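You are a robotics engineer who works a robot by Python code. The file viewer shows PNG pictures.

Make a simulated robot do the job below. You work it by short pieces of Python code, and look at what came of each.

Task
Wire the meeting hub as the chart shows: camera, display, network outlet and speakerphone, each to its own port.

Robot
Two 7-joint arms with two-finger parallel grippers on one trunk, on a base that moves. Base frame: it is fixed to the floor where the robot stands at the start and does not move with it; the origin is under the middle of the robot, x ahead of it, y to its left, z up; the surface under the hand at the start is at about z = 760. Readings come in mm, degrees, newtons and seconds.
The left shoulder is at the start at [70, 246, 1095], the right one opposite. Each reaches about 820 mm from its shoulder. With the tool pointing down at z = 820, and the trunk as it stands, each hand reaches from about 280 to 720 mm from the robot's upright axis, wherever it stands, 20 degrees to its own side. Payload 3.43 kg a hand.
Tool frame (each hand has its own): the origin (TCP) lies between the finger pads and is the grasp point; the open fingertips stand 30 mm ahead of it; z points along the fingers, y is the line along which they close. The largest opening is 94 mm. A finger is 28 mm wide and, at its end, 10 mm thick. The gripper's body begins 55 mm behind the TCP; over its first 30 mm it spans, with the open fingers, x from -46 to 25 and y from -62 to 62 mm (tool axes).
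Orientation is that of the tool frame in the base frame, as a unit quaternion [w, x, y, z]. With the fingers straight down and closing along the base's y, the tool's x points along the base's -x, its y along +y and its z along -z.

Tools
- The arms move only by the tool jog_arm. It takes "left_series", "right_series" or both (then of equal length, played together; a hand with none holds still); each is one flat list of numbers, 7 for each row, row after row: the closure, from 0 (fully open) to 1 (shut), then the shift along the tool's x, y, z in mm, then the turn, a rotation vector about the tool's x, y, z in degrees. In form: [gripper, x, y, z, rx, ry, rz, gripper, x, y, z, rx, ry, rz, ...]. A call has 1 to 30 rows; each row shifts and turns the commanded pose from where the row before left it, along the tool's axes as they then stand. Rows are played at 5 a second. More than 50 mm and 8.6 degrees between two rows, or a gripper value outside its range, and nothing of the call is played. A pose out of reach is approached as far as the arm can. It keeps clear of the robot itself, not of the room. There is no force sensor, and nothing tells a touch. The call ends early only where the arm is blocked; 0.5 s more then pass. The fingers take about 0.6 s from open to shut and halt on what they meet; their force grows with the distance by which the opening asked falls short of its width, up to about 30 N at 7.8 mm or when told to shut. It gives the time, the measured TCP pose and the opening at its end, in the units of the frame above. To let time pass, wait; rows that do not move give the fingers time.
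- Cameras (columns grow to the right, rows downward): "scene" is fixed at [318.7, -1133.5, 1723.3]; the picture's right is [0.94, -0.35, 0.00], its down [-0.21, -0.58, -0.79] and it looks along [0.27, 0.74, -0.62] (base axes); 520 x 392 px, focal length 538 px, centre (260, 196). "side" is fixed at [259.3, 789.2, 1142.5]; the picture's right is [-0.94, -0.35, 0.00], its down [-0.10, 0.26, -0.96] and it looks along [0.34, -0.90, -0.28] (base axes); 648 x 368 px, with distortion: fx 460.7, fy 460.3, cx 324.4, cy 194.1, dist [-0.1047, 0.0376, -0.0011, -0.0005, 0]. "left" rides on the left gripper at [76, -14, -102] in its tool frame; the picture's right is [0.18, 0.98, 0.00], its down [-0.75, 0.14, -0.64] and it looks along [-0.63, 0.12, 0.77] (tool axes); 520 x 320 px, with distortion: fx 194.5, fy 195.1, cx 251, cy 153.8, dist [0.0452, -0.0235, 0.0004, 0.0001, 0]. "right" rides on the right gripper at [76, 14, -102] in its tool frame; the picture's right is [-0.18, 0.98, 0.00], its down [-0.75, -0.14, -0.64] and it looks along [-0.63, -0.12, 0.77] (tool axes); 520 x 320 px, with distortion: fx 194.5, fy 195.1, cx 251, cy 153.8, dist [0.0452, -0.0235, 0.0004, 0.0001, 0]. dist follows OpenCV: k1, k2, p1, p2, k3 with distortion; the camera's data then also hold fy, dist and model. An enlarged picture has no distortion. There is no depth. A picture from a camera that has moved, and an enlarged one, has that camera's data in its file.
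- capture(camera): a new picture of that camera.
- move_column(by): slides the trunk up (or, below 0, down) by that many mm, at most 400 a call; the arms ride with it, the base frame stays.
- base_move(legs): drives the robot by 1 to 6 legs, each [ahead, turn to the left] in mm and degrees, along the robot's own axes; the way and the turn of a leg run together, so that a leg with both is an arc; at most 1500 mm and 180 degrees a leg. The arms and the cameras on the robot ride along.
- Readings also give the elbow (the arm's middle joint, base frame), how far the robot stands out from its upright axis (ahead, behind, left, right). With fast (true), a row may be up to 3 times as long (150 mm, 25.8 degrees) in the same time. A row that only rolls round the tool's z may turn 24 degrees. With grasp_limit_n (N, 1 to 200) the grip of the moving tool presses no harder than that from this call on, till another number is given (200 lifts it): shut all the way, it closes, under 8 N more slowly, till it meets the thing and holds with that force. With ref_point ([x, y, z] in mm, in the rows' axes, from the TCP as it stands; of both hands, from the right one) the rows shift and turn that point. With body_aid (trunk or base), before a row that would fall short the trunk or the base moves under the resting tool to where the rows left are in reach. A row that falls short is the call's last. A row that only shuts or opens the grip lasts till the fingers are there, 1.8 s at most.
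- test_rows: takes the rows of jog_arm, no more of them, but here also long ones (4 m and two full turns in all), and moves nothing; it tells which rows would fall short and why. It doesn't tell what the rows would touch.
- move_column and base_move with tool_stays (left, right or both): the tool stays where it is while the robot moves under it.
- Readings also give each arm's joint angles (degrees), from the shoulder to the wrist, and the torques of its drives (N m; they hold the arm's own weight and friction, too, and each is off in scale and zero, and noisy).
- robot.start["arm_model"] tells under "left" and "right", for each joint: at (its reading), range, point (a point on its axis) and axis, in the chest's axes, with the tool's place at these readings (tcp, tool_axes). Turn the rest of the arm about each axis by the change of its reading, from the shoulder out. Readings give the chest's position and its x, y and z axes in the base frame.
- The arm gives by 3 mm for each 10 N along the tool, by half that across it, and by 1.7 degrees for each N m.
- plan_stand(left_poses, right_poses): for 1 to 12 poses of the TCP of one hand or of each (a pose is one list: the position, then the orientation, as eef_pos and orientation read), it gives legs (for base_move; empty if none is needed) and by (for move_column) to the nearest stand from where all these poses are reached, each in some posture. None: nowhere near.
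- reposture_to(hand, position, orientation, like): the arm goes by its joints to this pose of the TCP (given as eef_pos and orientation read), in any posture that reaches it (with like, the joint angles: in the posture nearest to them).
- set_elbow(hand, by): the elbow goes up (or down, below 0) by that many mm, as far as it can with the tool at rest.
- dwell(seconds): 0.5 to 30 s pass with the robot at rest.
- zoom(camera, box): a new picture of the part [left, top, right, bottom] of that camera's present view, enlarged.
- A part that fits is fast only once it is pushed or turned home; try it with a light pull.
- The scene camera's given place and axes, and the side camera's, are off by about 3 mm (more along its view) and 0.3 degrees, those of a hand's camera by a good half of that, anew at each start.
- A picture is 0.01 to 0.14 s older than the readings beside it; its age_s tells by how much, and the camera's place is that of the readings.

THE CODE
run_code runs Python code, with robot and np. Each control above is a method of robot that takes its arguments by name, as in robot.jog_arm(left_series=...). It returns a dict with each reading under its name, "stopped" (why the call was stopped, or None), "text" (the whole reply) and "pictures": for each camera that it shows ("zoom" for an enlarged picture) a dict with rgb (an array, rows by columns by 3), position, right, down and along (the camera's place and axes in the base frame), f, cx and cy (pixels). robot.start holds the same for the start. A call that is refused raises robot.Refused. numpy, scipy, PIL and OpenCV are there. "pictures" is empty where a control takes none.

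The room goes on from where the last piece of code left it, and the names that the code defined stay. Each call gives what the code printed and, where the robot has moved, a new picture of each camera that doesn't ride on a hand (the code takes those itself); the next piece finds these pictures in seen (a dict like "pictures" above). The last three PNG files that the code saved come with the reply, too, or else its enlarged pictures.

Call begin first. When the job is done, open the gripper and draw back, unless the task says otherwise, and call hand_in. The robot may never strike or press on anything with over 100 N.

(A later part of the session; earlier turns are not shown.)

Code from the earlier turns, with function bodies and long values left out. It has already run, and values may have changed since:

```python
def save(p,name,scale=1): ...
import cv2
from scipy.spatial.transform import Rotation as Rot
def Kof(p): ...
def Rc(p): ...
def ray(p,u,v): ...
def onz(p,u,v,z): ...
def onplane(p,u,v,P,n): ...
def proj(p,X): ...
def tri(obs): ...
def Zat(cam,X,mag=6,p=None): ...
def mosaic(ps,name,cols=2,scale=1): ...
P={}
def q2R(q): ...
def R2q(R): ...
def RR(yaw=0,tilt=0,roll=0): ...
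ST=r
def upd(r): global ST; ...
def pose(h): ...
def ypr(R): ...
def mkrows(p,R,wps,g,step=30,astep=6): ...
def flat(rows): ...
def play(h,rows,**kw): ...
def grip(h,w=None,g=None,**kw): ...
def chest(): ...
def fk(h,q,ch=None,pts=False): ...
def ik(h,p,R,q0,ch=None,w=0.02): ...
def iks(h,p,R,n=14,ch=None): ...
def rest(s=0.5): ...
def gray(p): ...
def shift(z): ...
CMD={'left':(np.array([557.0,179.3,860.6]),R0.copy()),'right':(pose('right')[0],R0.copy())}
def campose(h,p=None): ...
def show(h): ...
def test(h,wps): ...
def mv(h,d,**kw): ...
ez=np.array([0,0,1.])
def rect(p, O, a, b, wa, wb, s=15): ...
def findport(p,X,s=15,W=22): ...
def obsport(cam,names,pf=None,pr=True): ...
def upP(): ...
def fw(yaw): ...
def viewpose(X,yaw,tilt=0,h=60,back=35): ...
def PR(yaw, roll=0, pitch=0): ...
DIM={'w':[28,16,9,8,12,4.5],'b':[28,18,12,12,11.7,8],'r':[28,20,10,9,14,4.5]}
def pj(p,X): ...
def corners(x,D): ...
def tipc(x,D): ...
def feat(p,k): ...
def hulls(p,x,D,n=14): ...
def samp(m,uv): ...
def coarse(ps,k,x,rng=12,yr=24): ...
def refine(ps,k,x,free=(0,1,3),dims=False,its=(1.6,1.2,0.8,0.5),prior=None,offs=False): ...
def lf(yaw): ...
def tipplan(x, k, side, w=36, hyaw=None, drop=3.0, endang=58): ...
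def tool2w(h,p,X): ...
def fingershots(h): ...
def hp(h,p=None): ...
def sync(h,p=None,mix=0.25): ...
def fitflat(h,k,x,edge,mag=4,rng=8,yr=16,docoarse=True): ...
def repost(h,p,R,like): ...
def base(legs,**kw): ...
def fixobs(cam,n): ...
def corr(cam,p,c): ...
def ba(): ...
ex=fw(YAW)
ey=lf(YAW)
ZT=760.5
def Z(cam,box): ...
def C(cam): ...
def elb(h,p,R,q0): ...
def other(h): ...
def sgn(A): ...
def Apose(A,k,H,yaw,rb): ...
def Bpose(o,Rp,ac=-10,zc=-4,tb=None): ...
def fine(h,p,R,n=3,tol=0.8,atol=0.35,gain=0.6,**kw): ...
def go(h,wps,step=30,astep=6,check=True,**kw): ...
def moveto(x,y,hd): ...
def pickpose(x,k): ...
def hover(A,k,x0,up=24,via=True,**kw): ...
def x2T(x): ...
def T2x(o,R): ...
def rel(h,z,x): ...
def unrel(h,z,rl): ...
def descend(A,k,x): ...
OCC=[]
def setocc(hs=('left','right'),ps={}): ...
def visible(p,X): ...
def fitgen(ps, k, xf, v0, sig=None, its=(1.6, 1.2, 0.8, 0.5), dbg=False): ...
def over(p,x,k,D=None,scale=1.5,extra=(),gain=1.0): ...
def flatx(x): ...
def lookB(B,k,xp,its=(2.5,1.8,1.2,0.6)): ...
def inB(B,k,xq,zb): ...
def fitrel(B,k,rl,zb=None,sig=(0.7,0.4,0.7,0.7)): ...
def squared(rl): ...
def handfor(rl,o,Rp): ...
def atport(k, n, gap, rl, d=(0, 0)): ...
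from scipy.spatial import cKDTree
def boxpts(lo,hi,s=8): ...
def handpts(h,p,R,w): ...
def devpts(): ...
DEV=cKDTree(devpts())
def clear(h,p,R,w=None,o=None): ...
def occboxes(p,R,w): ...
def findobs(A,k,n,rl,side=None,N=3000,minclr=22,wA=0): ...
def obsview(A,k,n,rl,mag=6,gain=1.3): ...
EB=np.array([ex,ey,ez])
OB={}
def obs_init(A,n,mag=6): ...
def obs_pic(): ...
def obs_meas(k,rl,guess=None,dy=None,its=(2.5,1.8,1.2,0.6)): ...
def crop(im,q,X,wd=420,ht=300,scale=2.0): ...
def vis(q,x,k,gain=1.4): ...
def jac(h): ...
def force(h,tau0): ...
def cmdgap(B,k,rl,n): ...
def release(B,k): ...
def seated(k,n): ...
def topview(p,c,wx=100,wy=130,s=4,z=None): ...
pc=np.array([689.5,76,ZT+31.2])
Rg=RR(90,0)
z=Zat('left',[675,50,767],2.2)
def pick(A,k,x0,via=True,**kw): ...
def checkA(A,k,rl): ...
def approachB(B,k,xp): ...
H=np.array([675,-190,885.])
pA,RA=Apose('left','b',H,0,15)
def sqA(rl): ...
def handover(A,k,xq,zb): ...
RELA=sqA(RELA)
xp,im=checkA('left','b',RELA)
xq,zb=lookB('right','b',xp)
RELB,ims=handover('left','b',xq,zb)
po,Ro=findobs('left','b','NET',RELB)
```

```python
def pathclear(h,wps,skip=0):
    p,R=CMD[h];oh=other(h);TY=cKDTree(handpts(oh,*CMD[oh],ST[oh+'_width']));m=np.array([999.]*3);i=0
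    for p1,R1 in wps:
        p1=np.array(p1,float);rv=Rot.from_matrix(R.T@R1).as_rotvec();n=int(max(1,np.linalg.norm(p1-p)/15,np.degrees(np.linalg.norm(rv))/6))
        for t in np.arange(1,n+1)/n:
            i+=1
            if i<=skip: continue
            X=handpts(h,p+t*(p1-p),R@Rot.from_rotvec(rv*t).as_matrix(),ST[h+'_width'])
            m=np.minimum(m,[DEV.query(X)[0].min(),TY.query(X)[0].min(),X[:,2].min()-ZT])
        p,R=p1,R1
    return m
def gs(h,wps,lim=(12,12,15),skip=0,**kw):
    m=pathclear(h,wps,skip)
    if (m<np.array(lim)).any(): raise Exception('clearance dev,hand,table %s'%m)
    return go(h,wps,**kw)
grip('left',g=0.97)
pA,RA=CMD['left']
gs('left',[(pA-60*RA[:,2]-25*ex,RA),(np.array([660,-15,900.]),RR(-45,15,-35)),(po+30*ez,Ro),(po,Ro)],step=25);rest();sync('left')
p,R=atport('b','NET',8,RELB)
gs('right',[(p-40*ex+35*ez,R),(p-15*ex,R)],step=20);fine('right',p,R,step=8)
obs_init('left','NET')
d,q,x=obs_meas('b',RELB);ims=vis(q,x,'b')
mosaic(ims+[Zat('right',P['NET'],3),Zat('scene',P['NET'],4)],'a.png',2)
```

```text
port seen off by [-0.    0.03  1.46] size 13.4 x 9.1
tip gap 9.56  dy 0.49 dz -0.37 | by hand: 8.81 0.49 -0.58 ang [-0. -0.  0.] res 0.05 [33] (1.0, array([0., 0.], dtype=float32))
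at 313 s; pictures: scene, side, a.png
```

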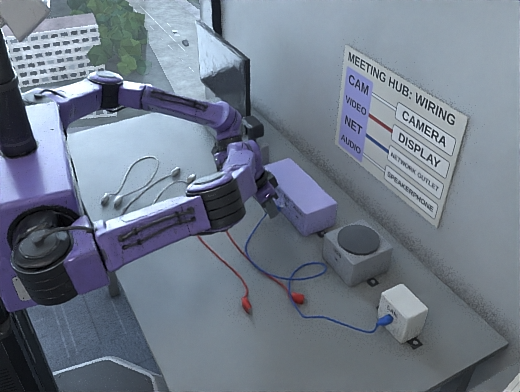

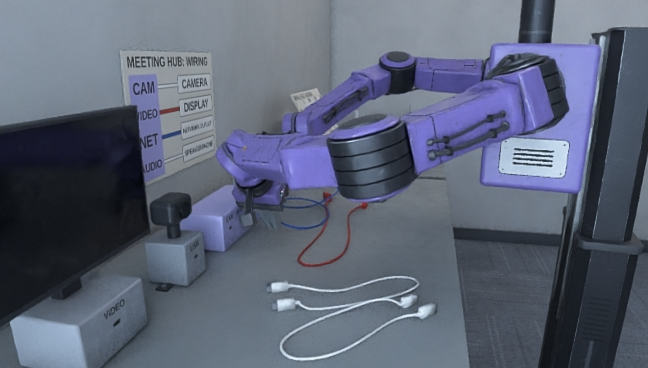

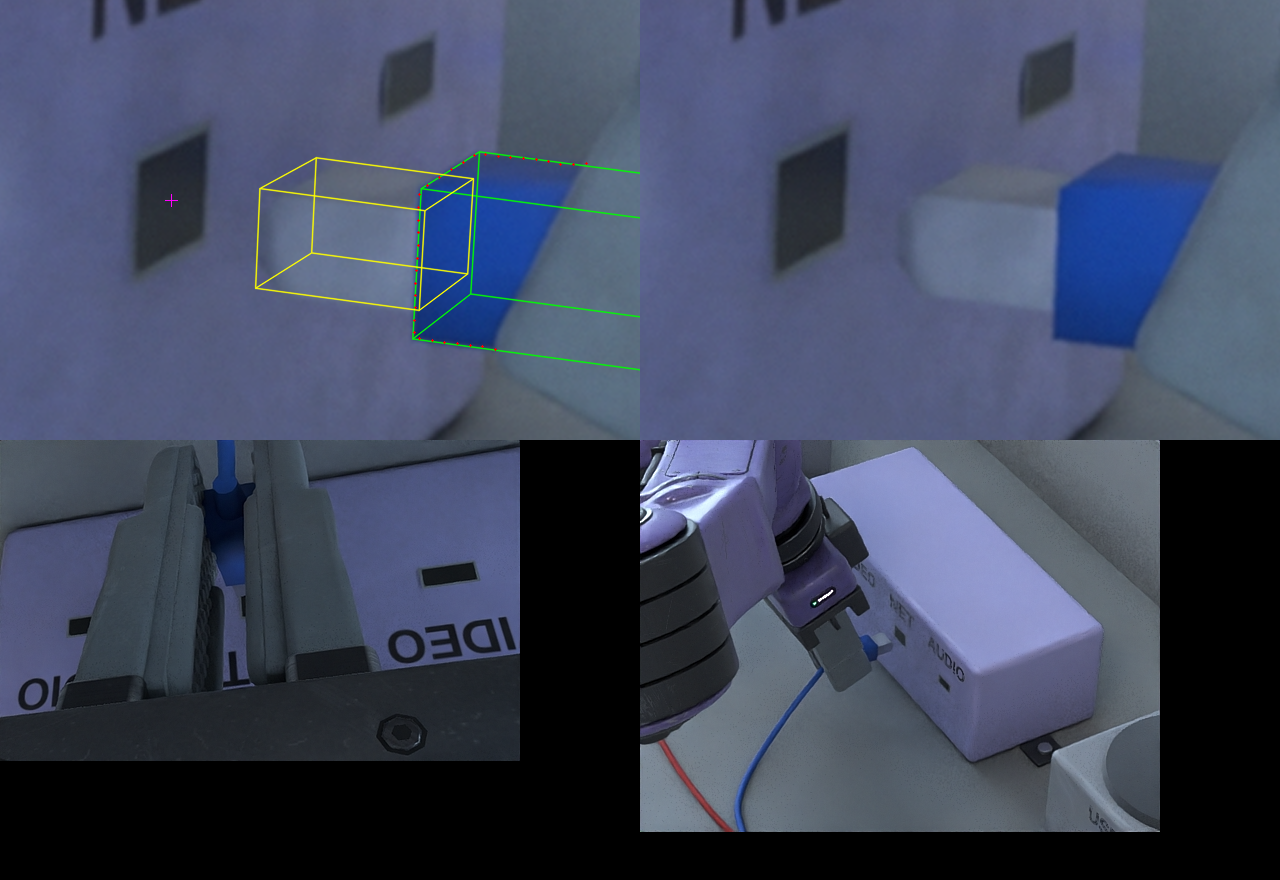

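```python
def align(k,rl,ref=None,gap=2.5,n=4):
    B=other(OB['A']);dys=[]
    for i in range(n):
        dy=None
        if ref:
            zr=Zat(B,P[ref],6);dd,_=findport(zr,P[ref])
            if dd:
                dy=ey@(unrel(B,zr,rl)[:3]-P[OB['n']]-(dd['X']-P[ref]));print('  ref port off',EB@(dd['X']-P[ref]))
        d,q,x=obs_meas(k,rl,OB.get('v'),dy=dy);g=-d[0]-DIM[k][3]
        if g<gap+1.2 and abs(d[1])<0.6 and abs(d[2])<0.45: break
        if i<n-1: mv(B,max(g-gap,0)*0.9*ex-d[1]*ey*(0.8 if dy is not None else 0.5)-d[2]*ez*0.8,step=3,check=False);rest()
    return d,q,x
def push(k,rl,fmax=24,steps=14):
    B=other(OB['A']);n=OB['n'];L=DIM[k][3];OB['tau0']=tau0=np.array(ST[B+'_joint torques']);last=None;ims=[]
    for i in range(steps):
        mv(B,(2.0 if i<3 else 2.0)*ex,step=1.0,check=False);rest()
        d,q,x=obs_meas(k,rl,OB['v'],dy=0);F=force(B,tau0);dep=d[0]+L
        print('     depth %.2f'%dep,'F',F,'cmd %.1f'%cmdgap(B,k,rl,n))
        if dep<2.2 and F[0]>7.5 and last is not None and dep-last<0.5: print('blocked at the mouth');return False,vis(q,x,k)
        if last is not None and dep>L-0.7 and dep-last<0.25 and F[0]>11: print('home');return True,vis(q,x,k)
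        if F[0]>fmax: print('force limit');return False,vis(q,x,k)
        last=dep
    return False,vis(q,x,k)
def pulltest(k,rl,fp=-3.0):
    B=other(OB['A']);L=DIM[k][3];F=force(B,OB['tau0'])
    mv(B,-max(F[0]-2,0)/3.3*ex,step=1.5,check=False);rest()
    for i in range(5):
        d,q,x=obs_meas(k,rl,OB['v'],dy=0);F=force(B,OB['tau0']);print('     pull: depth %.2f'%(d[0]+L),'F',F)
        if F[0]<fp or d[0]<-0.8: break
        mv(B,-1.0*ex,check=False);rest()
    mv(B,1.5*ex,check=False);rest();return d[0]>-0.8
d,q,x=align('b',RELB,ref='VIDEO');ims=vis(q,x,'b')
ok,im=push('b',RELB);mosaic(ims+im,'a.png',2)
```

```text
ref port off [0.   0.87 0.16]
tip gap 9.27  dy -0.38 dz -0.62 | by hand: 8.81 0.49 -0.58 ang [-0. -0.  0.] res 0.03 [32] (1.0, array([0. , 0.1], dtype=float32))
  ref port off [-0.    0.3  -0.82]
tip gap 2.39  dy -0.44 dz 0.33 | by hand: 1.79 -0.14 -0.59 ang [-0.  -0.1 -0. ] res 0.03 [31] (1.0, array([ 0.2, -0.1], dtype=float32))
tip gap 1.51  dy -0.00 dz 0.42 | by hand: 0.14 -1.55 -0.23 ang [-0.  -0.1 -0. ] res 0.03 [32] (0.99, array([ 0.2, -0. ], dtype=float32))
     depth -1.51 F [ 0.   -0.3   0.08] cmd -0.1
tip gap 0.52  dy -0.00 dz 0.62 | by hand: -0.56 -1.29 -0.07 ang [ 0.  -0.1 -0.1] res 0.07 [32] (0.99, array([ 0.3, -0.3], dtype=float32))
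     depth -0.52 F [-0.7  -2.04  0.74] cmd -2.1
tip gap 0.53  dy 0.00 dz 1.05 | by hand: -1.66 -1.47 -0.08 ang [-0.1 -0.1 -0.3] res 0.05 [32] (0.99, array([ 2.5, -1.6], dtype=float32))
     depth -0.53 F [3.51 0.16 1.57] cmd -4.1
pos err [-4.95 -3.43 -0.69]
tip gap 0.42  dy -0.00 dz 1.19 | by hand: -1.73 -1.37 -0.00 ang [-0.1 -0.1 -0.4] res 0.07 [32] (0.99, array([ 5.2, -3.5], dtype=float32))
     depth -0.42 F [ 7.25 -0.86  1.12] cmd -6.1
tip gap -4.29  dy 0.00 dz 0.51 | by hand: -5.58 1.30 0.80 ang [ 0.2 -0.1 -0.2] res 0.08 [31] (0.98, array([ 2.4, -1.8], dtype=float32))
     depth 4.29 F [ 4.14 -3.65  0.89] cmd -8.1
tip gap -6.37  dy -0.00 dz 0.47 | by hand: -6.80 0.75 -0.66 ang [ 0.2 -0.1 -0.1] res 0.07 [31] (0.98, array([ 2.2, -1.8], dtype=float32))
     depth 6.37 F [ 3.14 -3.06  0.87] cmd -10.1
tip gap -6.77  dy -0.00 dz 0.56 | by hand: -8.40 0.30 -0.76 ang [ 0.1 -0.  -0.3] res 0.08 [31] (0.98, array([ 2.1, -1.9], dtype=float32))
     depth 6.77 F [ 5.04 -2.72  1.9 ] cmd -12.1
tip gap -7.68  dy -0.00 dz 0.59 | by hand: -8.01 0.46 0.73 ang [ 0.3  0.1 -0.5] res 0.03 [31] (0.98, array([ 4.6, -3.4], dtype=float32))
     depth 7.68 F [ 8.   -3.82  0.86] cmd -14.1
pos err [-5.85 -1.85  0.01]
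tip gap -8.63  dy -0.00 dz 0.58 | by hand: -9.75 -0.33 0.65 ang [ 0.2  0.  -0.6] res 0.04 [31] (0.98, array([ 6.5, -4.8], dtype=float32))
     depth 8.63 F [11.17 -2.08  0.63] cmd -16.1
pos err [-7.33 -1.94  0.01]
tip gap -10.74  dy -0.00 dz 0.51 | by hand: -12.20 -0.60 0.16 ang [ 0.2 -0.  -0.4] res 0.07 [31] (0.97, array([ 4.8, -3.9], dtype=float32))
     depth 10.74 F [ 9.09 -2.09  1.08] cmd -18.1
tip gap -12.84  dy 0.00 dz 0.44 | by hand: -13.45 0.29 -0.19 ang [ 0.2 -0.1 -0.5] res 0.05 [30] (0.97, array([ 5.5, -4.2], dtype=float32))
     depth 12.84 F [ 9.67 -2.55  1.43] cmd -20.1
pos err [-7.19 -2.11 -1.09]
tip gap -14.56  dy 0.00 dz -1.09 | by hand: -12.82 1.40 -0.44 ang [ 0.  -0.  -0.9] res 0.04 [28] (0.53, array([-0.3, -3.7], dtype=float32))
     depth 14.56 F [15.98 -1.29  3.78] cmd -22.1
pos err [-9.07 -2.29 -0.99]
tip gap -15.18  dy -0.00 dz -1.55 | by hand: -13.75 0.18 0.73 ang [ 0.1 -0.1 -1.1] res 0.04 [28] (0.53, array([ 1.8, -5.5], dtype=float32))
     depth 15.18 F [21.23 -0.06  3.6 ] cmd -24.1
pos err [-10.95  -2.58  -0.89]
tip gap -15.35  dy 0.00 dz -1.70 | by hand: -13.83 0.23 0.82 ang [ 0.1 -0.1 -1.2] res 0.04 [28] (0.53, array([ 2.1, -6.1], dtype=float32))
     depth 15.35 F [23.03 -0.6   4.35] cmd -26.1
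home
at 334 s; pictures: scene, side, a.png
```

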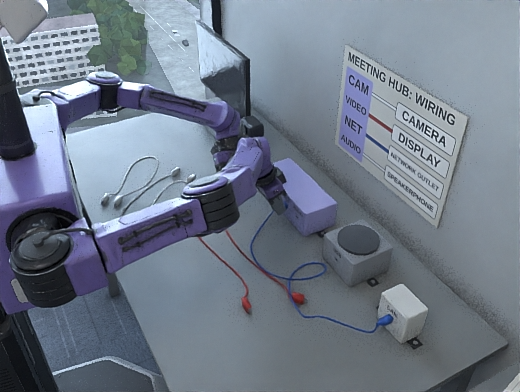

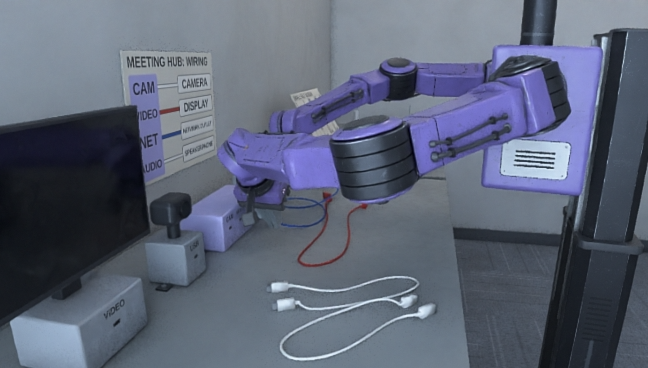

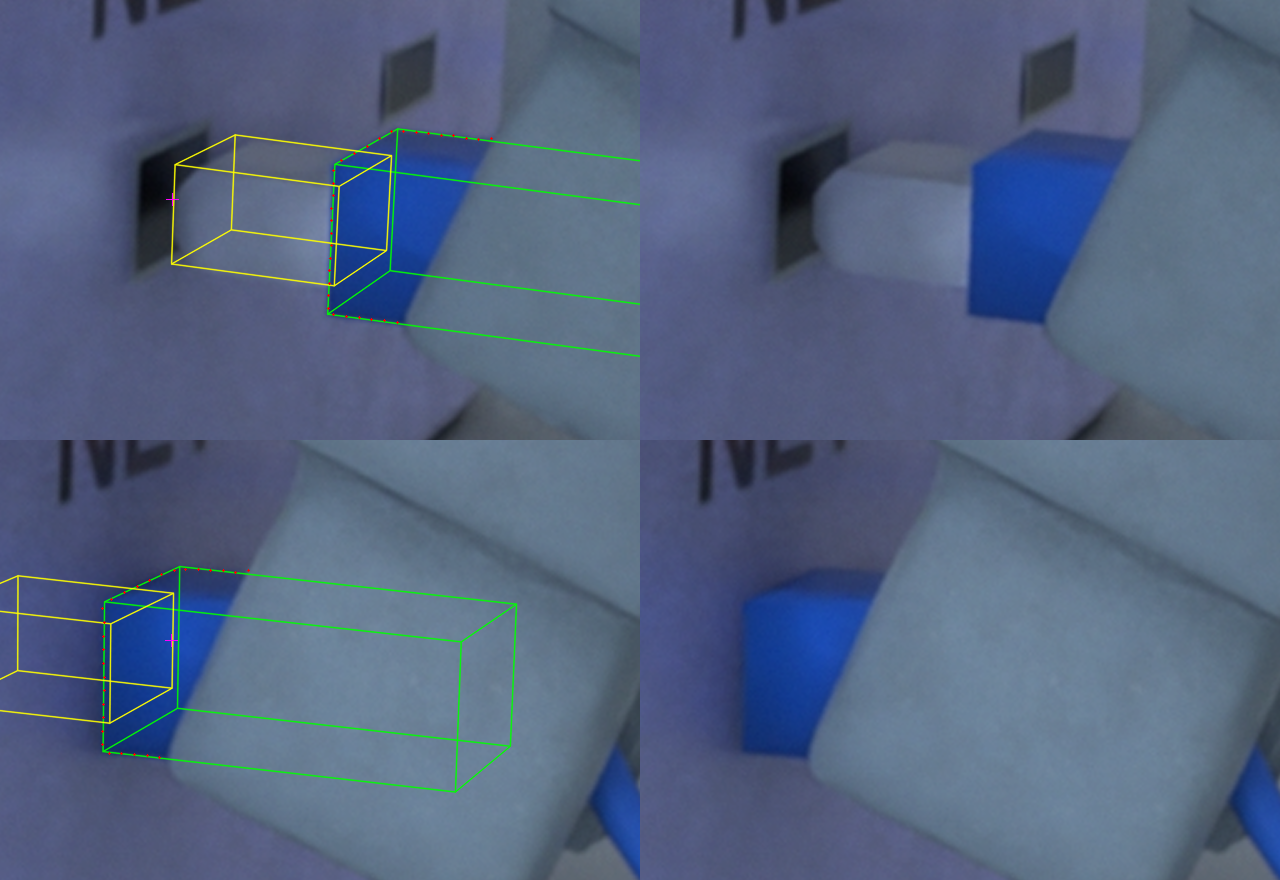

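```python
def obs_mask(k,rl):
    z=OB['z'];n=OB['n'];B=other(OB['A'])
    m=np.zeros(z['rgb'].shape[:2],np.uint8)
    poly=pj(z,np.array([P[n]+a*ey+b*ez for a,b in((-26,11),(26,11),(26,34),(-26,34))]))
    cv2.fillConvexPoly(m,poly.astype(np.int32),255)
    p,R=atport(k,n,-DIM[k][3]-4,rl);w=DIM[k][1]/2+16
    Xf=p+np.array([[a,b,c] for a in(-15,15) for b in(-w,w) for c in(-55,31)])@R.T
    cv2.fillConvexPoly(m,cv2.convexHull(pj(z,Xf).astype(np.int32)),0)
    OB['mask']=m;OB['W']=np.eye(2,3,dtype=np.float32)
def obs_pic():
    z=Z(OB['A'],OB['box']);q={k:v for k,v in OB['z'].items() if k!='_pts'};q['rgb']=z['rgb']
    def hpf(p): g=np.log(gray(p)+5);return g-cv2.GaussianBlur(g,(0,0),6)
    try:
        W=OB['W'].copy()
        cc,W=cv2.findTransformECC(hpf(OB['z']),hpf(z),W,cv2.MOTION_TRANSLATION,(3,80,1e-4),OB['mask'])
        if np.abs(W[:,2]).max()<20 and cc>0.7: OB['W']=W
        q['_ecc']=(round(cc,2),tuple(W[:,2].round(1).tolist()))
    except Exception as e_: q['_ecc']='fail'
    q['cx']+=OB['W'][0,2];q['cy']+=OB['W'][1,2]
    return q
obs_mask('b',RELB);OB['W'][:,2]=[12,-8]
mv('right',-6*ex,step=2,check=False);rest();OB['W'][:,2]=[5,-4];OB['v']=np.zeros(2)
print(pulltest('b',RELB))
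release('right','b')
mosaic(seated('b','NET'),'a.png',2)
```

```text
tip gap -11.68  dy -0.00 dz 1.46 | by hand: -12.90 0.37 0.38 ang [ 0.3  0.2 -0.5] res 0.03 [30] fail
     pull: depth 11.68 F [ 1.86 -4.35  4.52]
False
seat: dx -0.85 dz 0.74 pitch -1.0 0.07 [83]
at 341 s; pictures: scene, side, a.png
```

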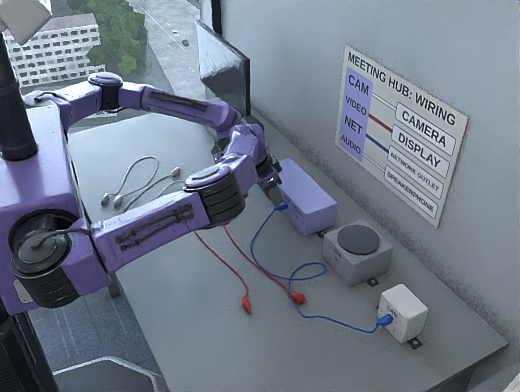

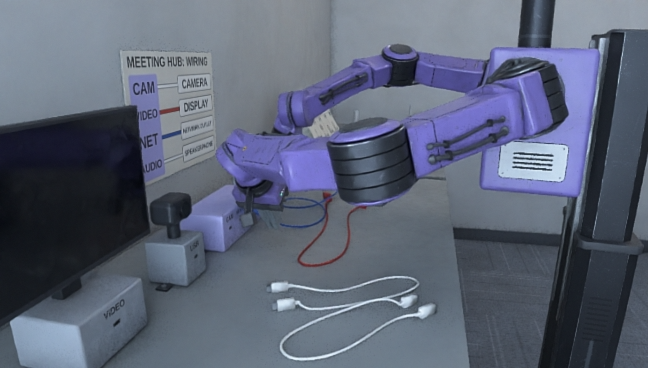

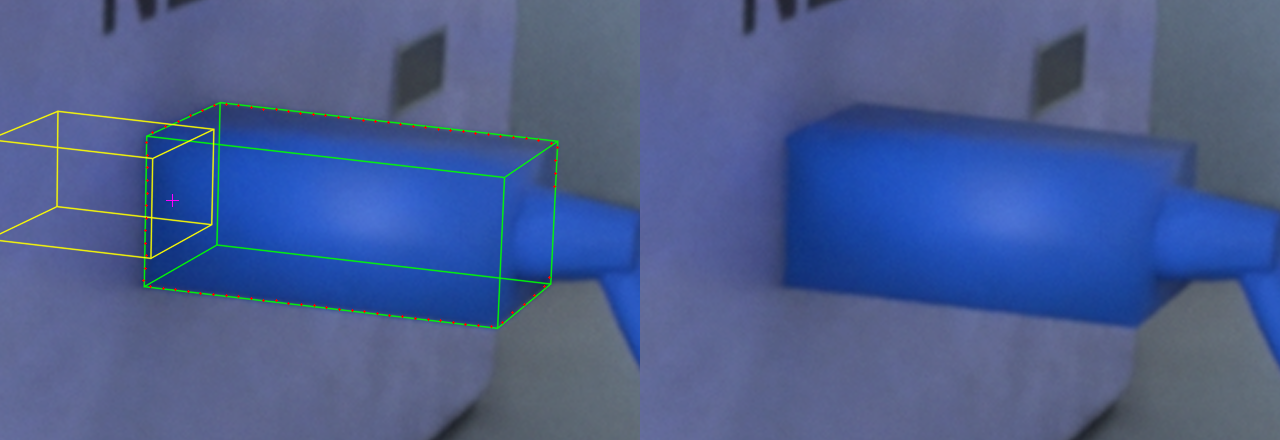

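```python
def hpf(p): g=np.log(gray(p)+5);return g-cv2.GaussianBlur(g,(0,0),6)
def obs_pic():
    z=Z(OB['A'],OB['box']);q={k:v for k,v in OB['z'].items() if k!='_pts'};q['rgb']=z['rgb']
    m=OB['mask'].copy();S=20;m[:S+1]=0;m[-S-1:]=0;m[:,:S+1]=0;m[:,-S-1:]=0
    a=hpf(OB['z']);b=hpf(z);ys,xs=np.nonzero(m);y0,y1,x0,x1=ys.min(),ys.max()+1,xs.min(),xs.max()+1
    r=cv2.matchTemplate(b[y0-S:y1+S,x0-S:x1+S],a[y0:y1,x0:x1],cv2.TM_CCORR_NORMED,mask=(m[y0:y1,x0:x1]>0).astype(np.float32))
    r=np.nan_to_num(r);j,i=np.unravel_index(r.argmax(),r.shape);cc=r[j,i]
    if cc>0.6 and 0<i<2*S and 0<j<2*S:
        sx=i-S+0.5*(r[j,i-1]-r[j,i+1])/(r[j,i-1]-2*cc+r[j,i+1]);sy=j-S+0.5*(r[j-1,i]-r[j+1,i])/(r[j-1,i]-2*cc+r[j+1,i])
        OB['W'][:,2]=[sx,sy]
    q['_ecc']='cc %.2f %s'%(cc,OB['W'][:,2].round(1))
    q['cx']+=float(OB['W'][0,2]);q['cy']+=float(OB['W'][1,2])
    return q
q=obs_pic();print(q['_ecc'])
ims=seated('b','NET');im=np.asarray(OB['z']['rgb']).copy();im[OB['mask']==0]//=2
mosaic(ims+[im],'a.png',2)
```

```text
cc 0.99 [ 1.  -1.8]
seat: dx -0.07 dz 0.19 pitch -1.0 0.07 [83]
at 341 s; pictures: a.png
```

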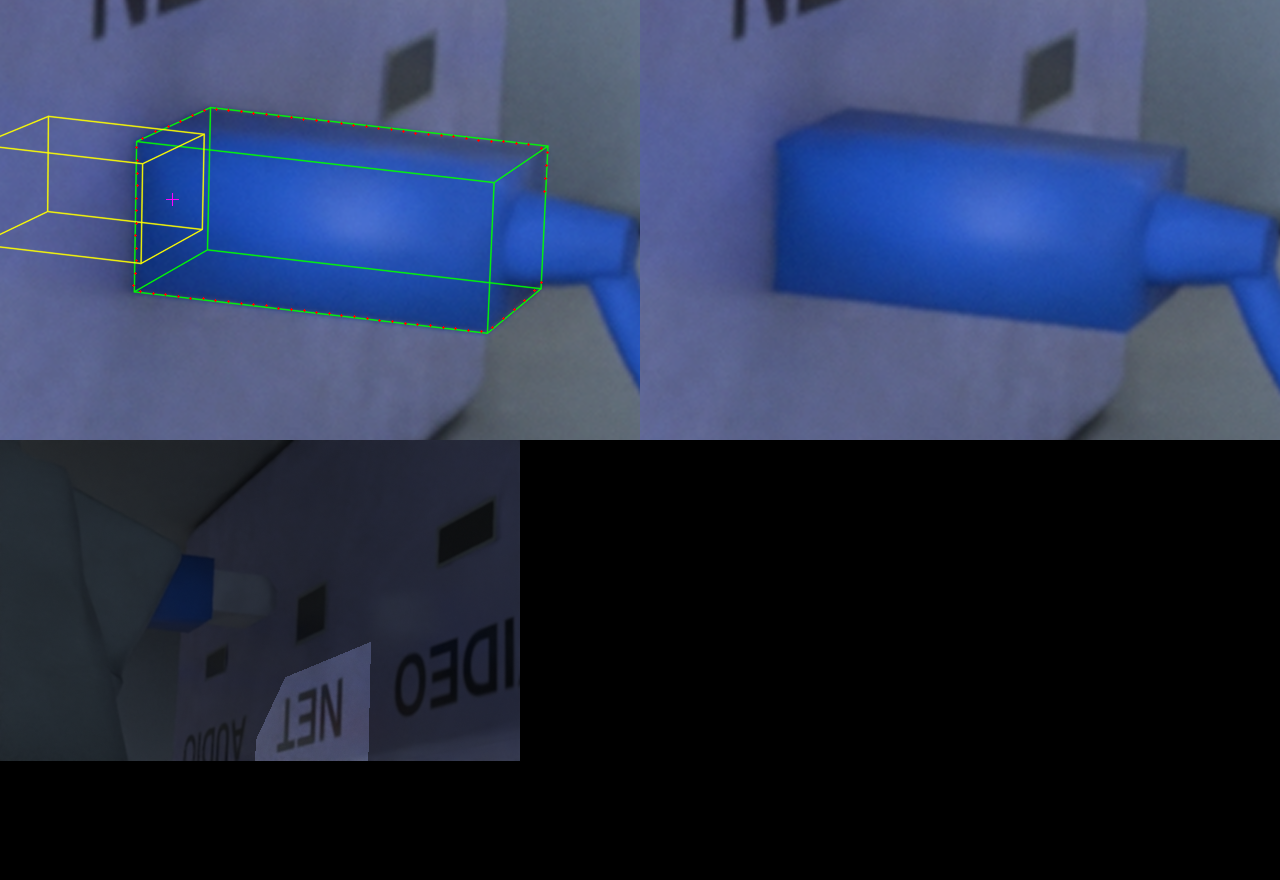

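```python
sync('right');p,R=atport('b','NET',-13,RELB)
fine('right',p-20*R[:,2],R,step=10);fine('right',p,R,n=2,step=5);rest()
OB['tau0']=np.array(ST['right_joint torques'])
print(grip('right',g=1.0));rest();OB['v']=np.zeros(2)
print(pulltest('b',RELB,fp=-4))
release('right','b')
mosaic(seated('b','NET'),'a.png',2)
```

```text
12.9
tip gap -12.88  dy -0.00 dz 0.25 | by hand: -13.30 0.77 1.24 ang [-0.2  0.4  0.2] res 0.08 [29] cc 0.97 [ 1.4 -2. ]
     pull: depth 12.88 F [ 0.63  1.53 -0.61]
tip gap -12.83  dy -0.00 dz 0.24 | by hand: -13.21 0.88 1.21 ang [-0.3  0.4  0.3] res 0.06 [29] cc 0.96 [ 0.6 -1.7]
     pull: depth 12.83 F [-2.    2.21 -0.85]
tip gap -12.92  dy 0.00 dz 0.19 | by hand: -13.18 0.96 0.95 ang [-0.3  0.3  0.4] res 0.06 [29] cc 0.97 [-0.4 -0.9]
     pull: depth 12.92 F [-3.06  3.5  -1.28]
tip gap -12.90  dy -0.00 dz 0.13 | by hand: -12.23 0.42 0.21 ang [-0.4  0.3  0.7] res 0.08 [30] cc 0.98 [-0.2 -0.6]
     pull: depth 12.90 F [-4.37  4.08 -3.14]
True
seat: dx -0.06 dz 0.14 pitch -0.6 0.07 [83]
at 356 s; pictures: scene, side, a.png
```

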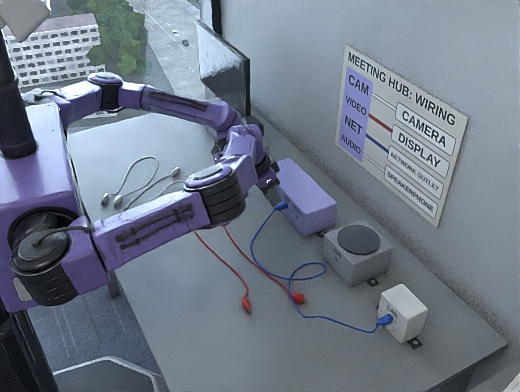

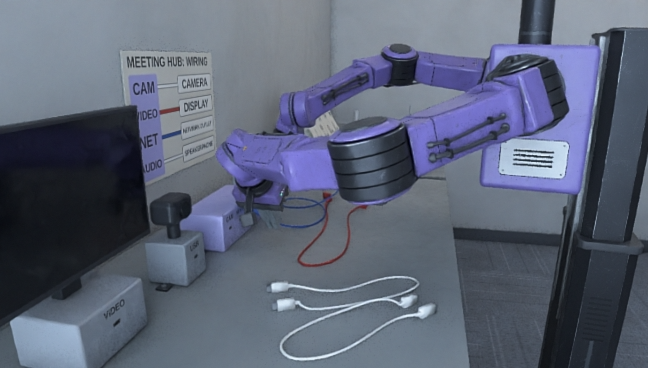

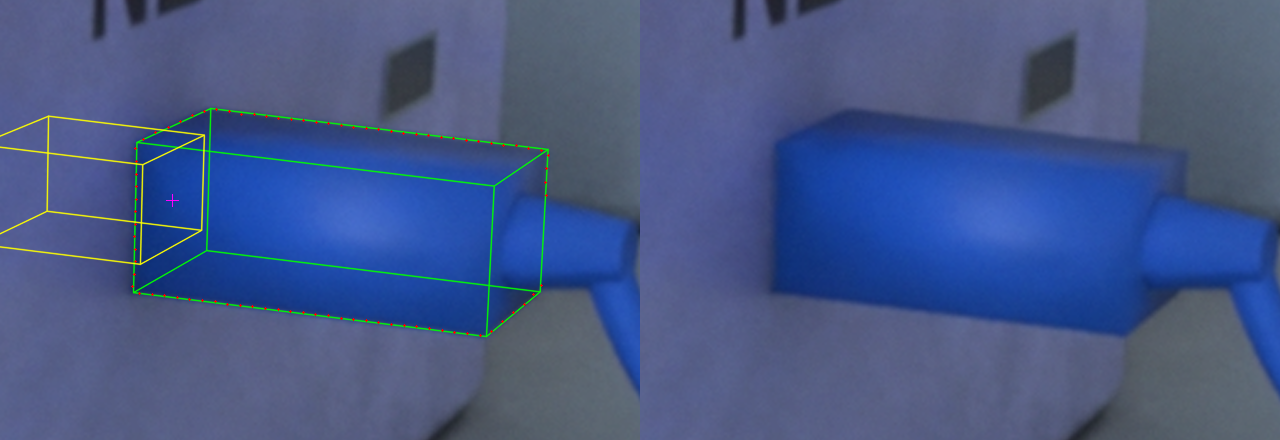

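```python
PLUGGED=[('lan','b'),('NET','b')]
def updev():
    global DEV
    X=[devpts()]+[P[n]+boxpts([-40,-DIM[k][1]/2,-DIM[k][2]/2],[0,DIM[k][1]/2,DIM[k][2]/2],5)@EB for n,k in PLUGGED]
    DEV=cKDTree(np.vstack(X))
updev()
p,R=CMD['right'];go('right',[(p-50*ex+40*ez,R)])
p,R=CMD['left'];gs('left',[(p+70*ez-40*ex,R),(np.array([600,80,960.]),RR(0,10))],lim=(10,10,15))
grip('right',g=0)
gs('right',[(np.array([680,-300,980.]),RR(0,0))]);rest();sync('right')
pf=C('right')
z=Zat('right',[680,-280,765],1.25,pf)
mosaic([topview(z,[660,-270],170,280,s=2.5)],'a.png',1)
save(Z('scene',[170,170,430,366]),'b.png',2)
```

```text
at 365 s; pictures: scene, side, a.png, b.png
```

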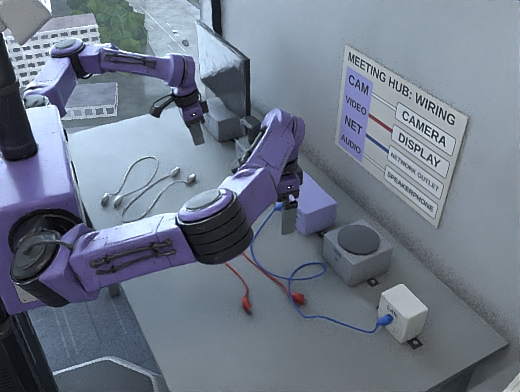

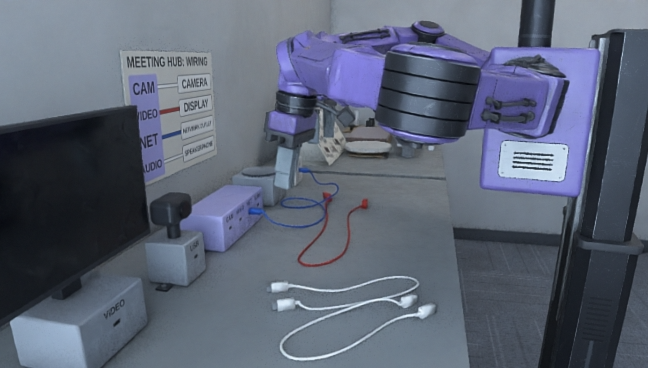

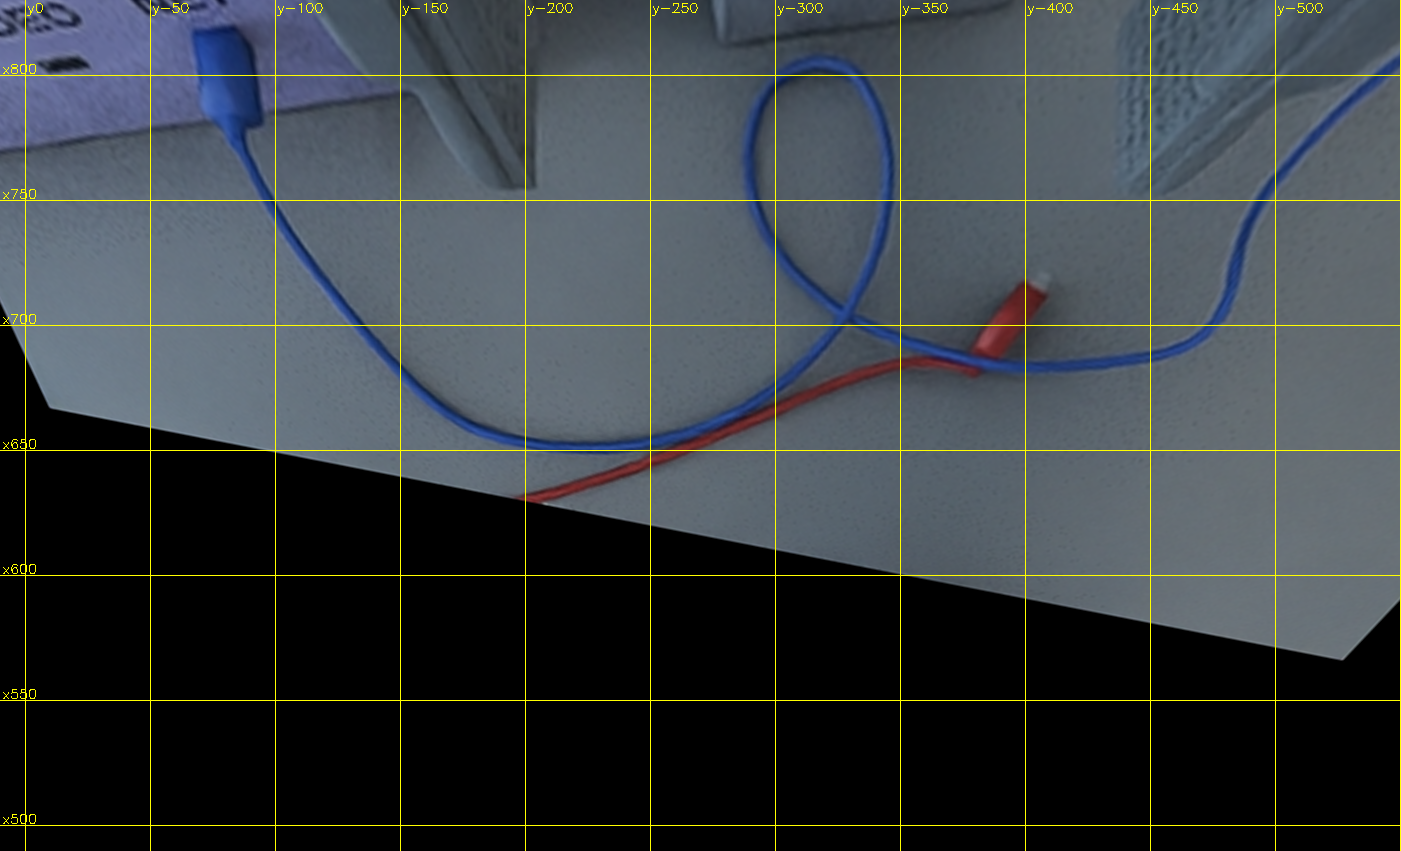

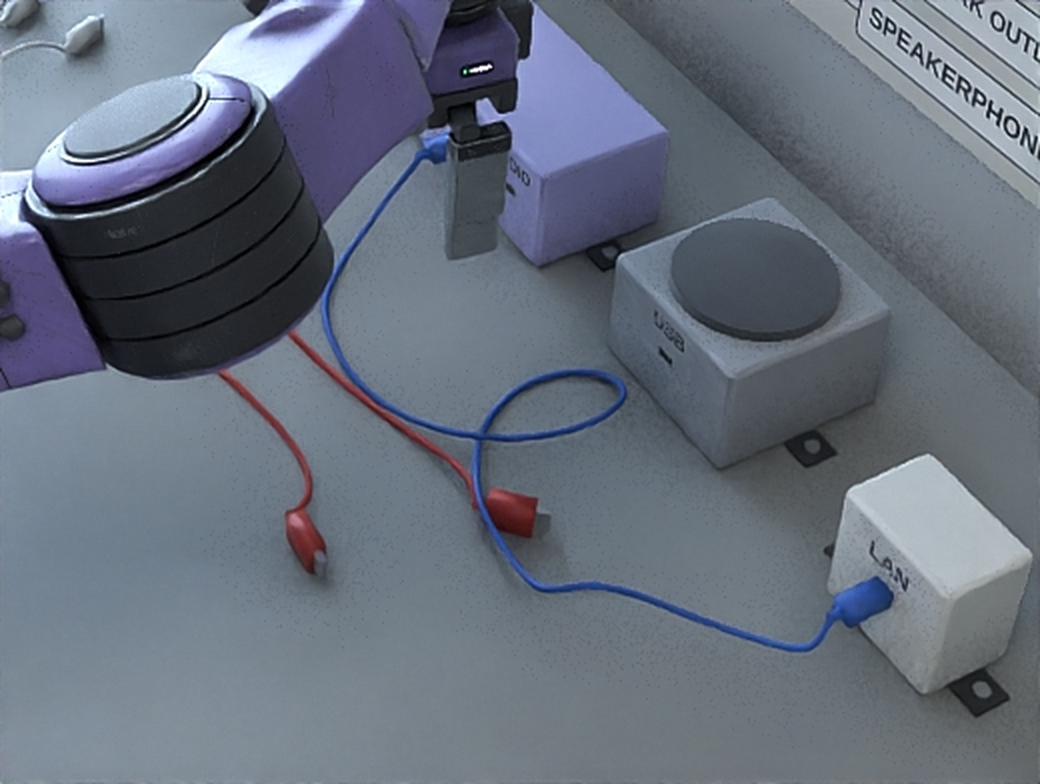

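```python
pc=np.array([684,-432,ZT+33]);Rg=RR(-85,0)
grip('right',22)
gs('right',[(pc+90*ez,Rg)]);fine('right',pc+25*ez,Rg,n=1)
z=Zat('right',pc-25*ez,2.5)
im=over(z,np.r_[pc-27*ez,0,0,0],'b',D=[.1,.1,.1,.1,.1,.1],extra=[pc-27*ez])
mosaic([im,Zat('scene',pc-20*ez,4)],'a.png',2);show('right')
```

```text
right cmd [ 684.  -432.   818.5] [-85.  -0.   0.] | read [ 684.  -432.6  817.8] cam [ 684.56 -431.28  818.32] [-84.76   0.01  -0.03] w 21.5 q [115.  40.  42.  95. -52. -70. 147.]
at 372 s; pictures: scene, side, a.png
```

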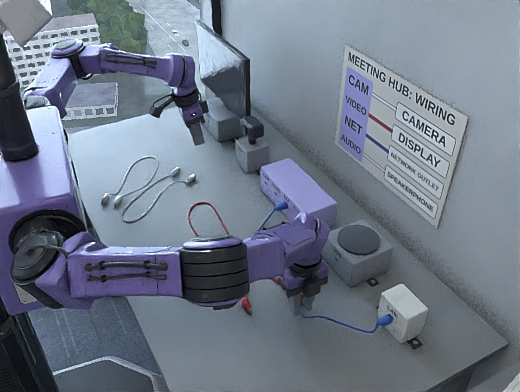

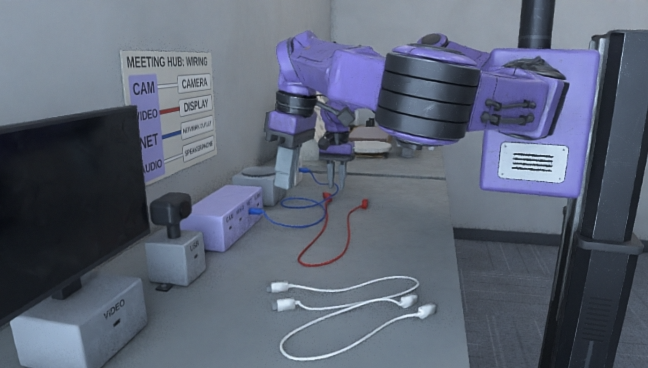

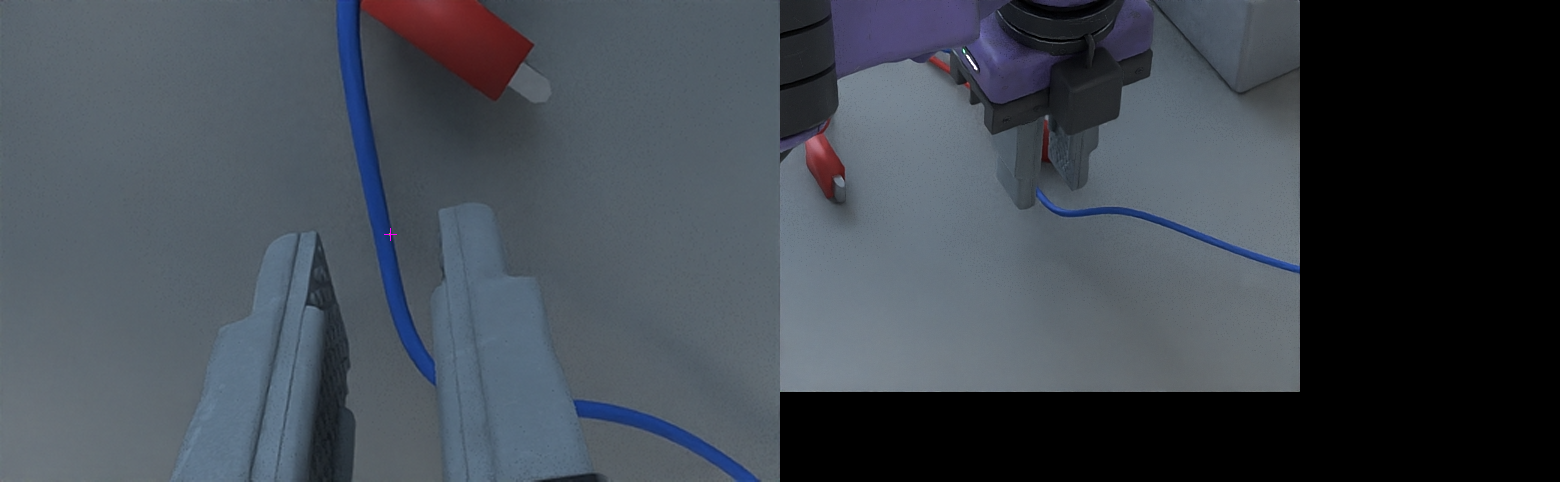

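```python
go('right',[(pc-0.5*ez,Rg)],step=6);print(grip('right',1.5))
pe=np.array([755,-445,pc[2]+3]);Re=RR(-75,0)
print(clear('right',pe,Re))
gs('right',[(pc+45*ez,Rg),(pe+42*ez,Re),(pe,Re)],lim=(8,10,0),step=12)
grip('right',22);mv('right',[-20,0,110]);grip('right',g=0)
gs('right',[(np.array([700,-390,900.]),RR(-40,0))]);rest();sync('right')
z=Zat('right',[700,-380,765],1.25)
mosaic([topview(z,[700,-380],110,150,s=3,z=770),Zat('scene',[740,-380,780],2.5)],'a.png',2)
```

```text
2.9
{'dev': 20, 'hand': 388, 'table': 6}
at 383 s; pictures: scene, side, a.png
```

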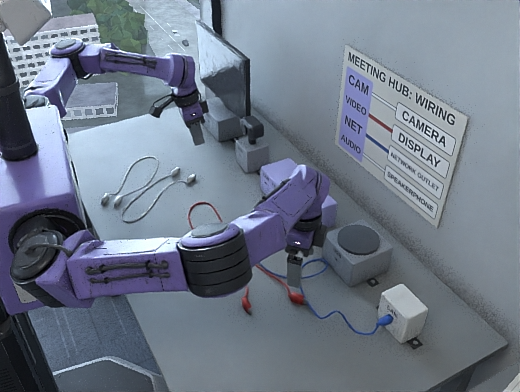

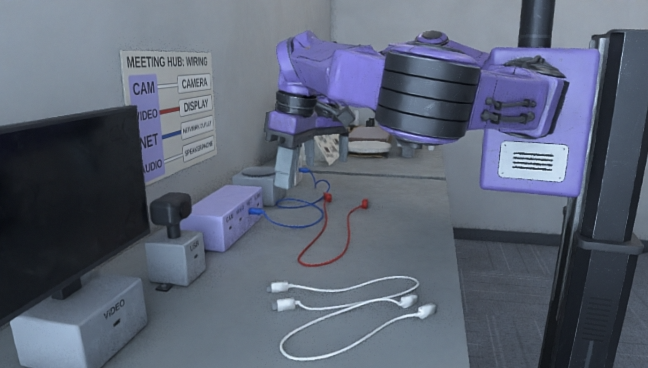

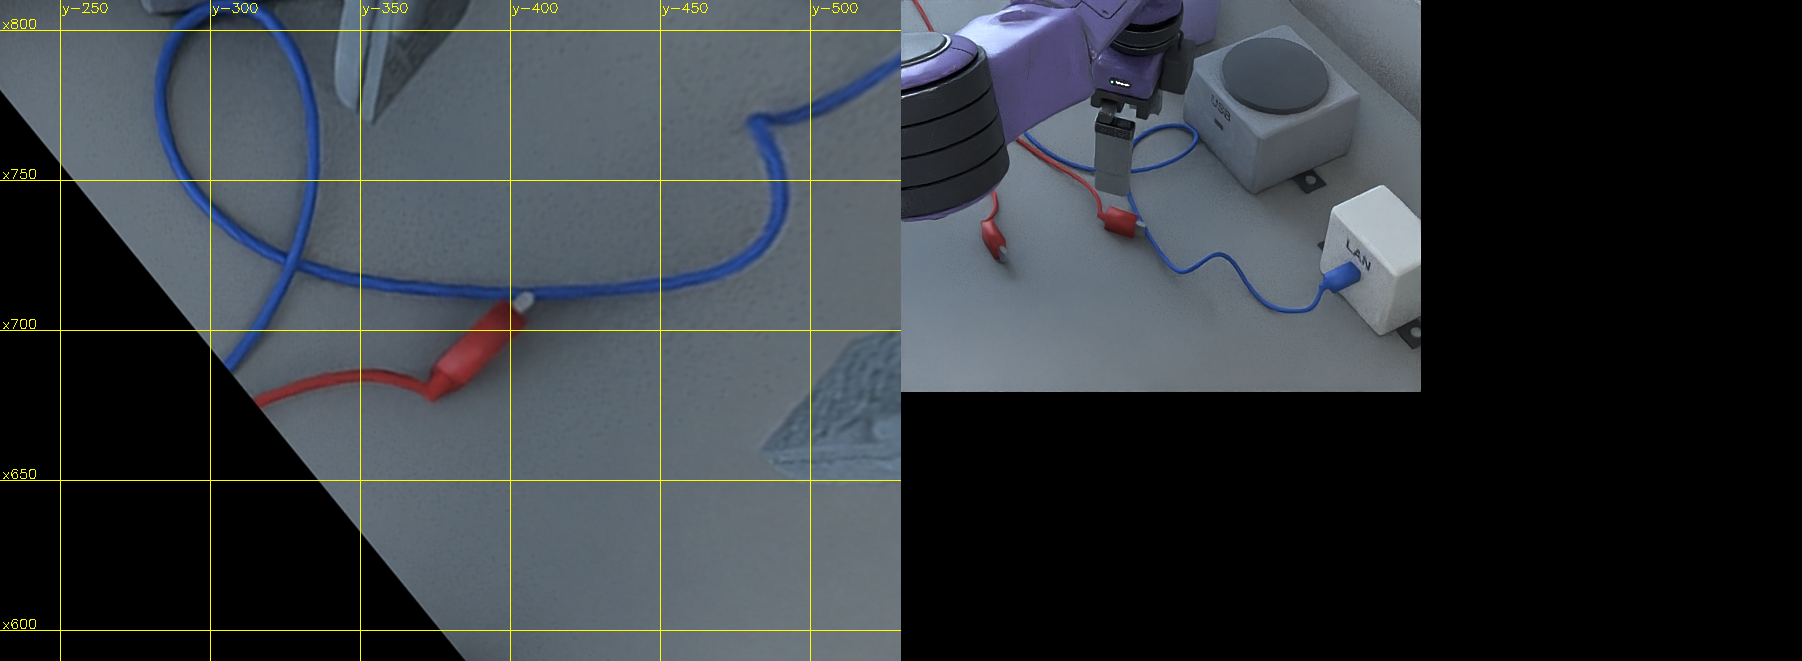

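```python
OCC.clear()
x0=np.array([705,-402,771,-45,90,0.])
grip('right',31)
pg=np.array([x0[0],x0[1],ZT+38])-fw(-45)*18;Rg=RR(-45,0)
fine('right',pg+30*ez,Rg,n=1)
x,z,e=fitflat('right','r',x0,True);sync('right',z);print(x,e);ims=[over(z,x,'r')]
assert e<0.15
pg=np.array([x[0],x[1],ZT+39])-fw(x[3])*18;Rg=RR(x[3],0)
go('right',[(pg,Rg)],step=6);print(grip('right',6))
go('right',[(pg+6*ez,Rg),(pg+np.array([-55,20,6]),RR(-55,0)),(pg+np.array([-55,20,1]),RR(-55,0))],step=12)
grip('right',31);mv('right',[0,0,25])
x0=np.r_[pg[:2]+[-55,20]+18*fw(-55)[:2],771,-55,90,0]
x,z=hover('right','r',x0,up=30,via=False,rng=12,yr=24);ims.append(over(z,x,'r'))
mosaic(ims,'a.png',2)
```

```text
[ 705.02 -399.    771.    -45.11   90.      0.  ] 0.04153069289983727
10.2
plug [ 645.64 -380.3   771.    -61.77   90.      0.  ] res 0.035
at 395 s; pictures: scene, side, a.png
```

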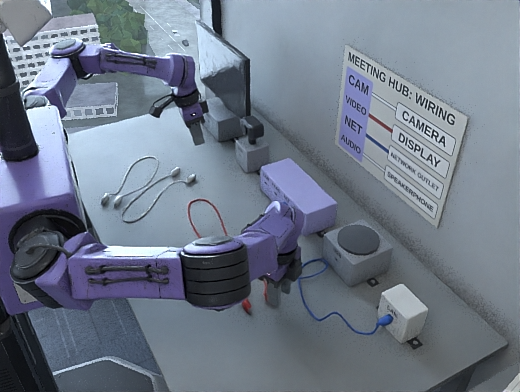

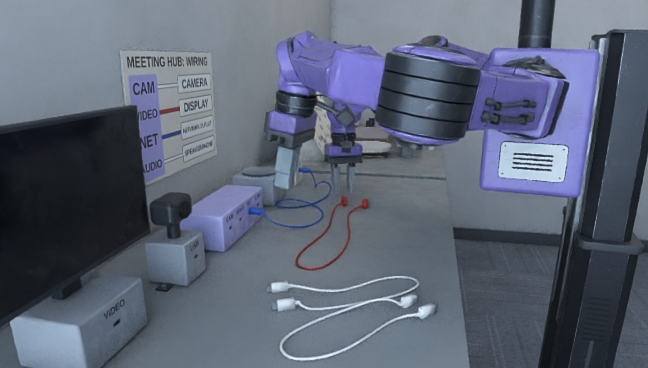

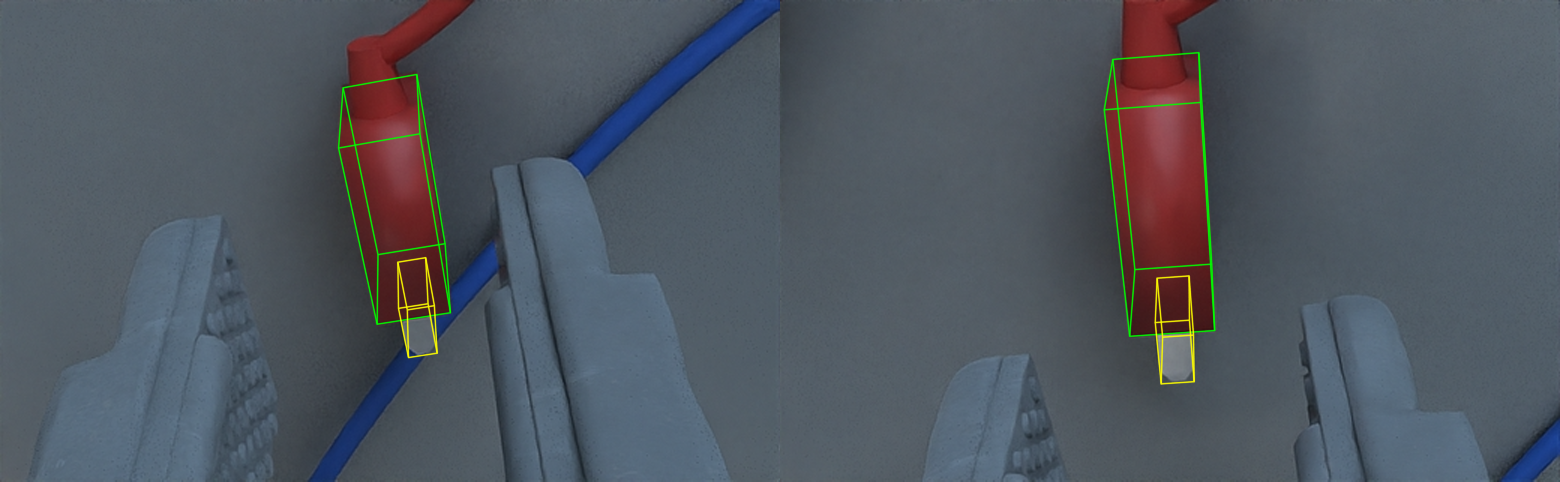

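```python
RELA,ims=pick('right','r',x,via=False);RELA=sqA(RELA)
H=np.array([670,-190,885.])
pA,RA=Apose('right','r',H,0,15)
gs('right',[(np.array([645,-340,890.]),RR(-45,0)),(np.array([660,-280,905.]),RR(-10,0,20)),(pA,RA)],step=25)
fine('right',pA,RA,n=1);show('right')
xp,im=checkA('right','r',RELA);ims.append(im);print(xp)
pB,RB=Bpose(*x2T(xp));print(test('left',[(pB-80*RB[:,2],RB)]),pathclear('left',[(pB-80*RB[:,2],RB)]),elb('left',pB,RB,ST['left_joint angles']))
mosaic(ims+[Zat('side',H,3)],'a.png',2)
```

```text
plug [ 645.86 -379.35  771.    -61.64   90.      0.  ] res 0.039
{'dev': 109, 'hand': 308, 'table': 2}
plug [ 645.45 -380.15  771.    -61.79   90.      0.  ] 0.03932127816764389 hand [ 649.04 -386.97  798.4 ] [-61.53  -0.12   0.15]
plug [ 646.32 -379.79  771.    -62.06   90.      0.  ] 0.05483992218303269 hand [ 650.36 -386.37  791.99] rel [ 7.79 -0.41 20.96]
width 10.3
right cmd [ 677.   -211.25  890.69] [-0. -0. 75.] | read [ 680.1 -211.6  889.5] cam [ 676.96 -211.27  889.98] [-0.03 -0.1  75.2 ] w 10.3 q [ 64.  44. 100.  91. -20. -48.  18.]
[ 669.14 -191.01  884.63    0.32  -14.8    -0.09]
every row is in reach [141.11  61.48 168.09] (array([111.,  29.,  66., 114., -83., -64., 110.]), np.float64(0.0), 30)
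at 408 s; pictures: scene, side, a.png
```

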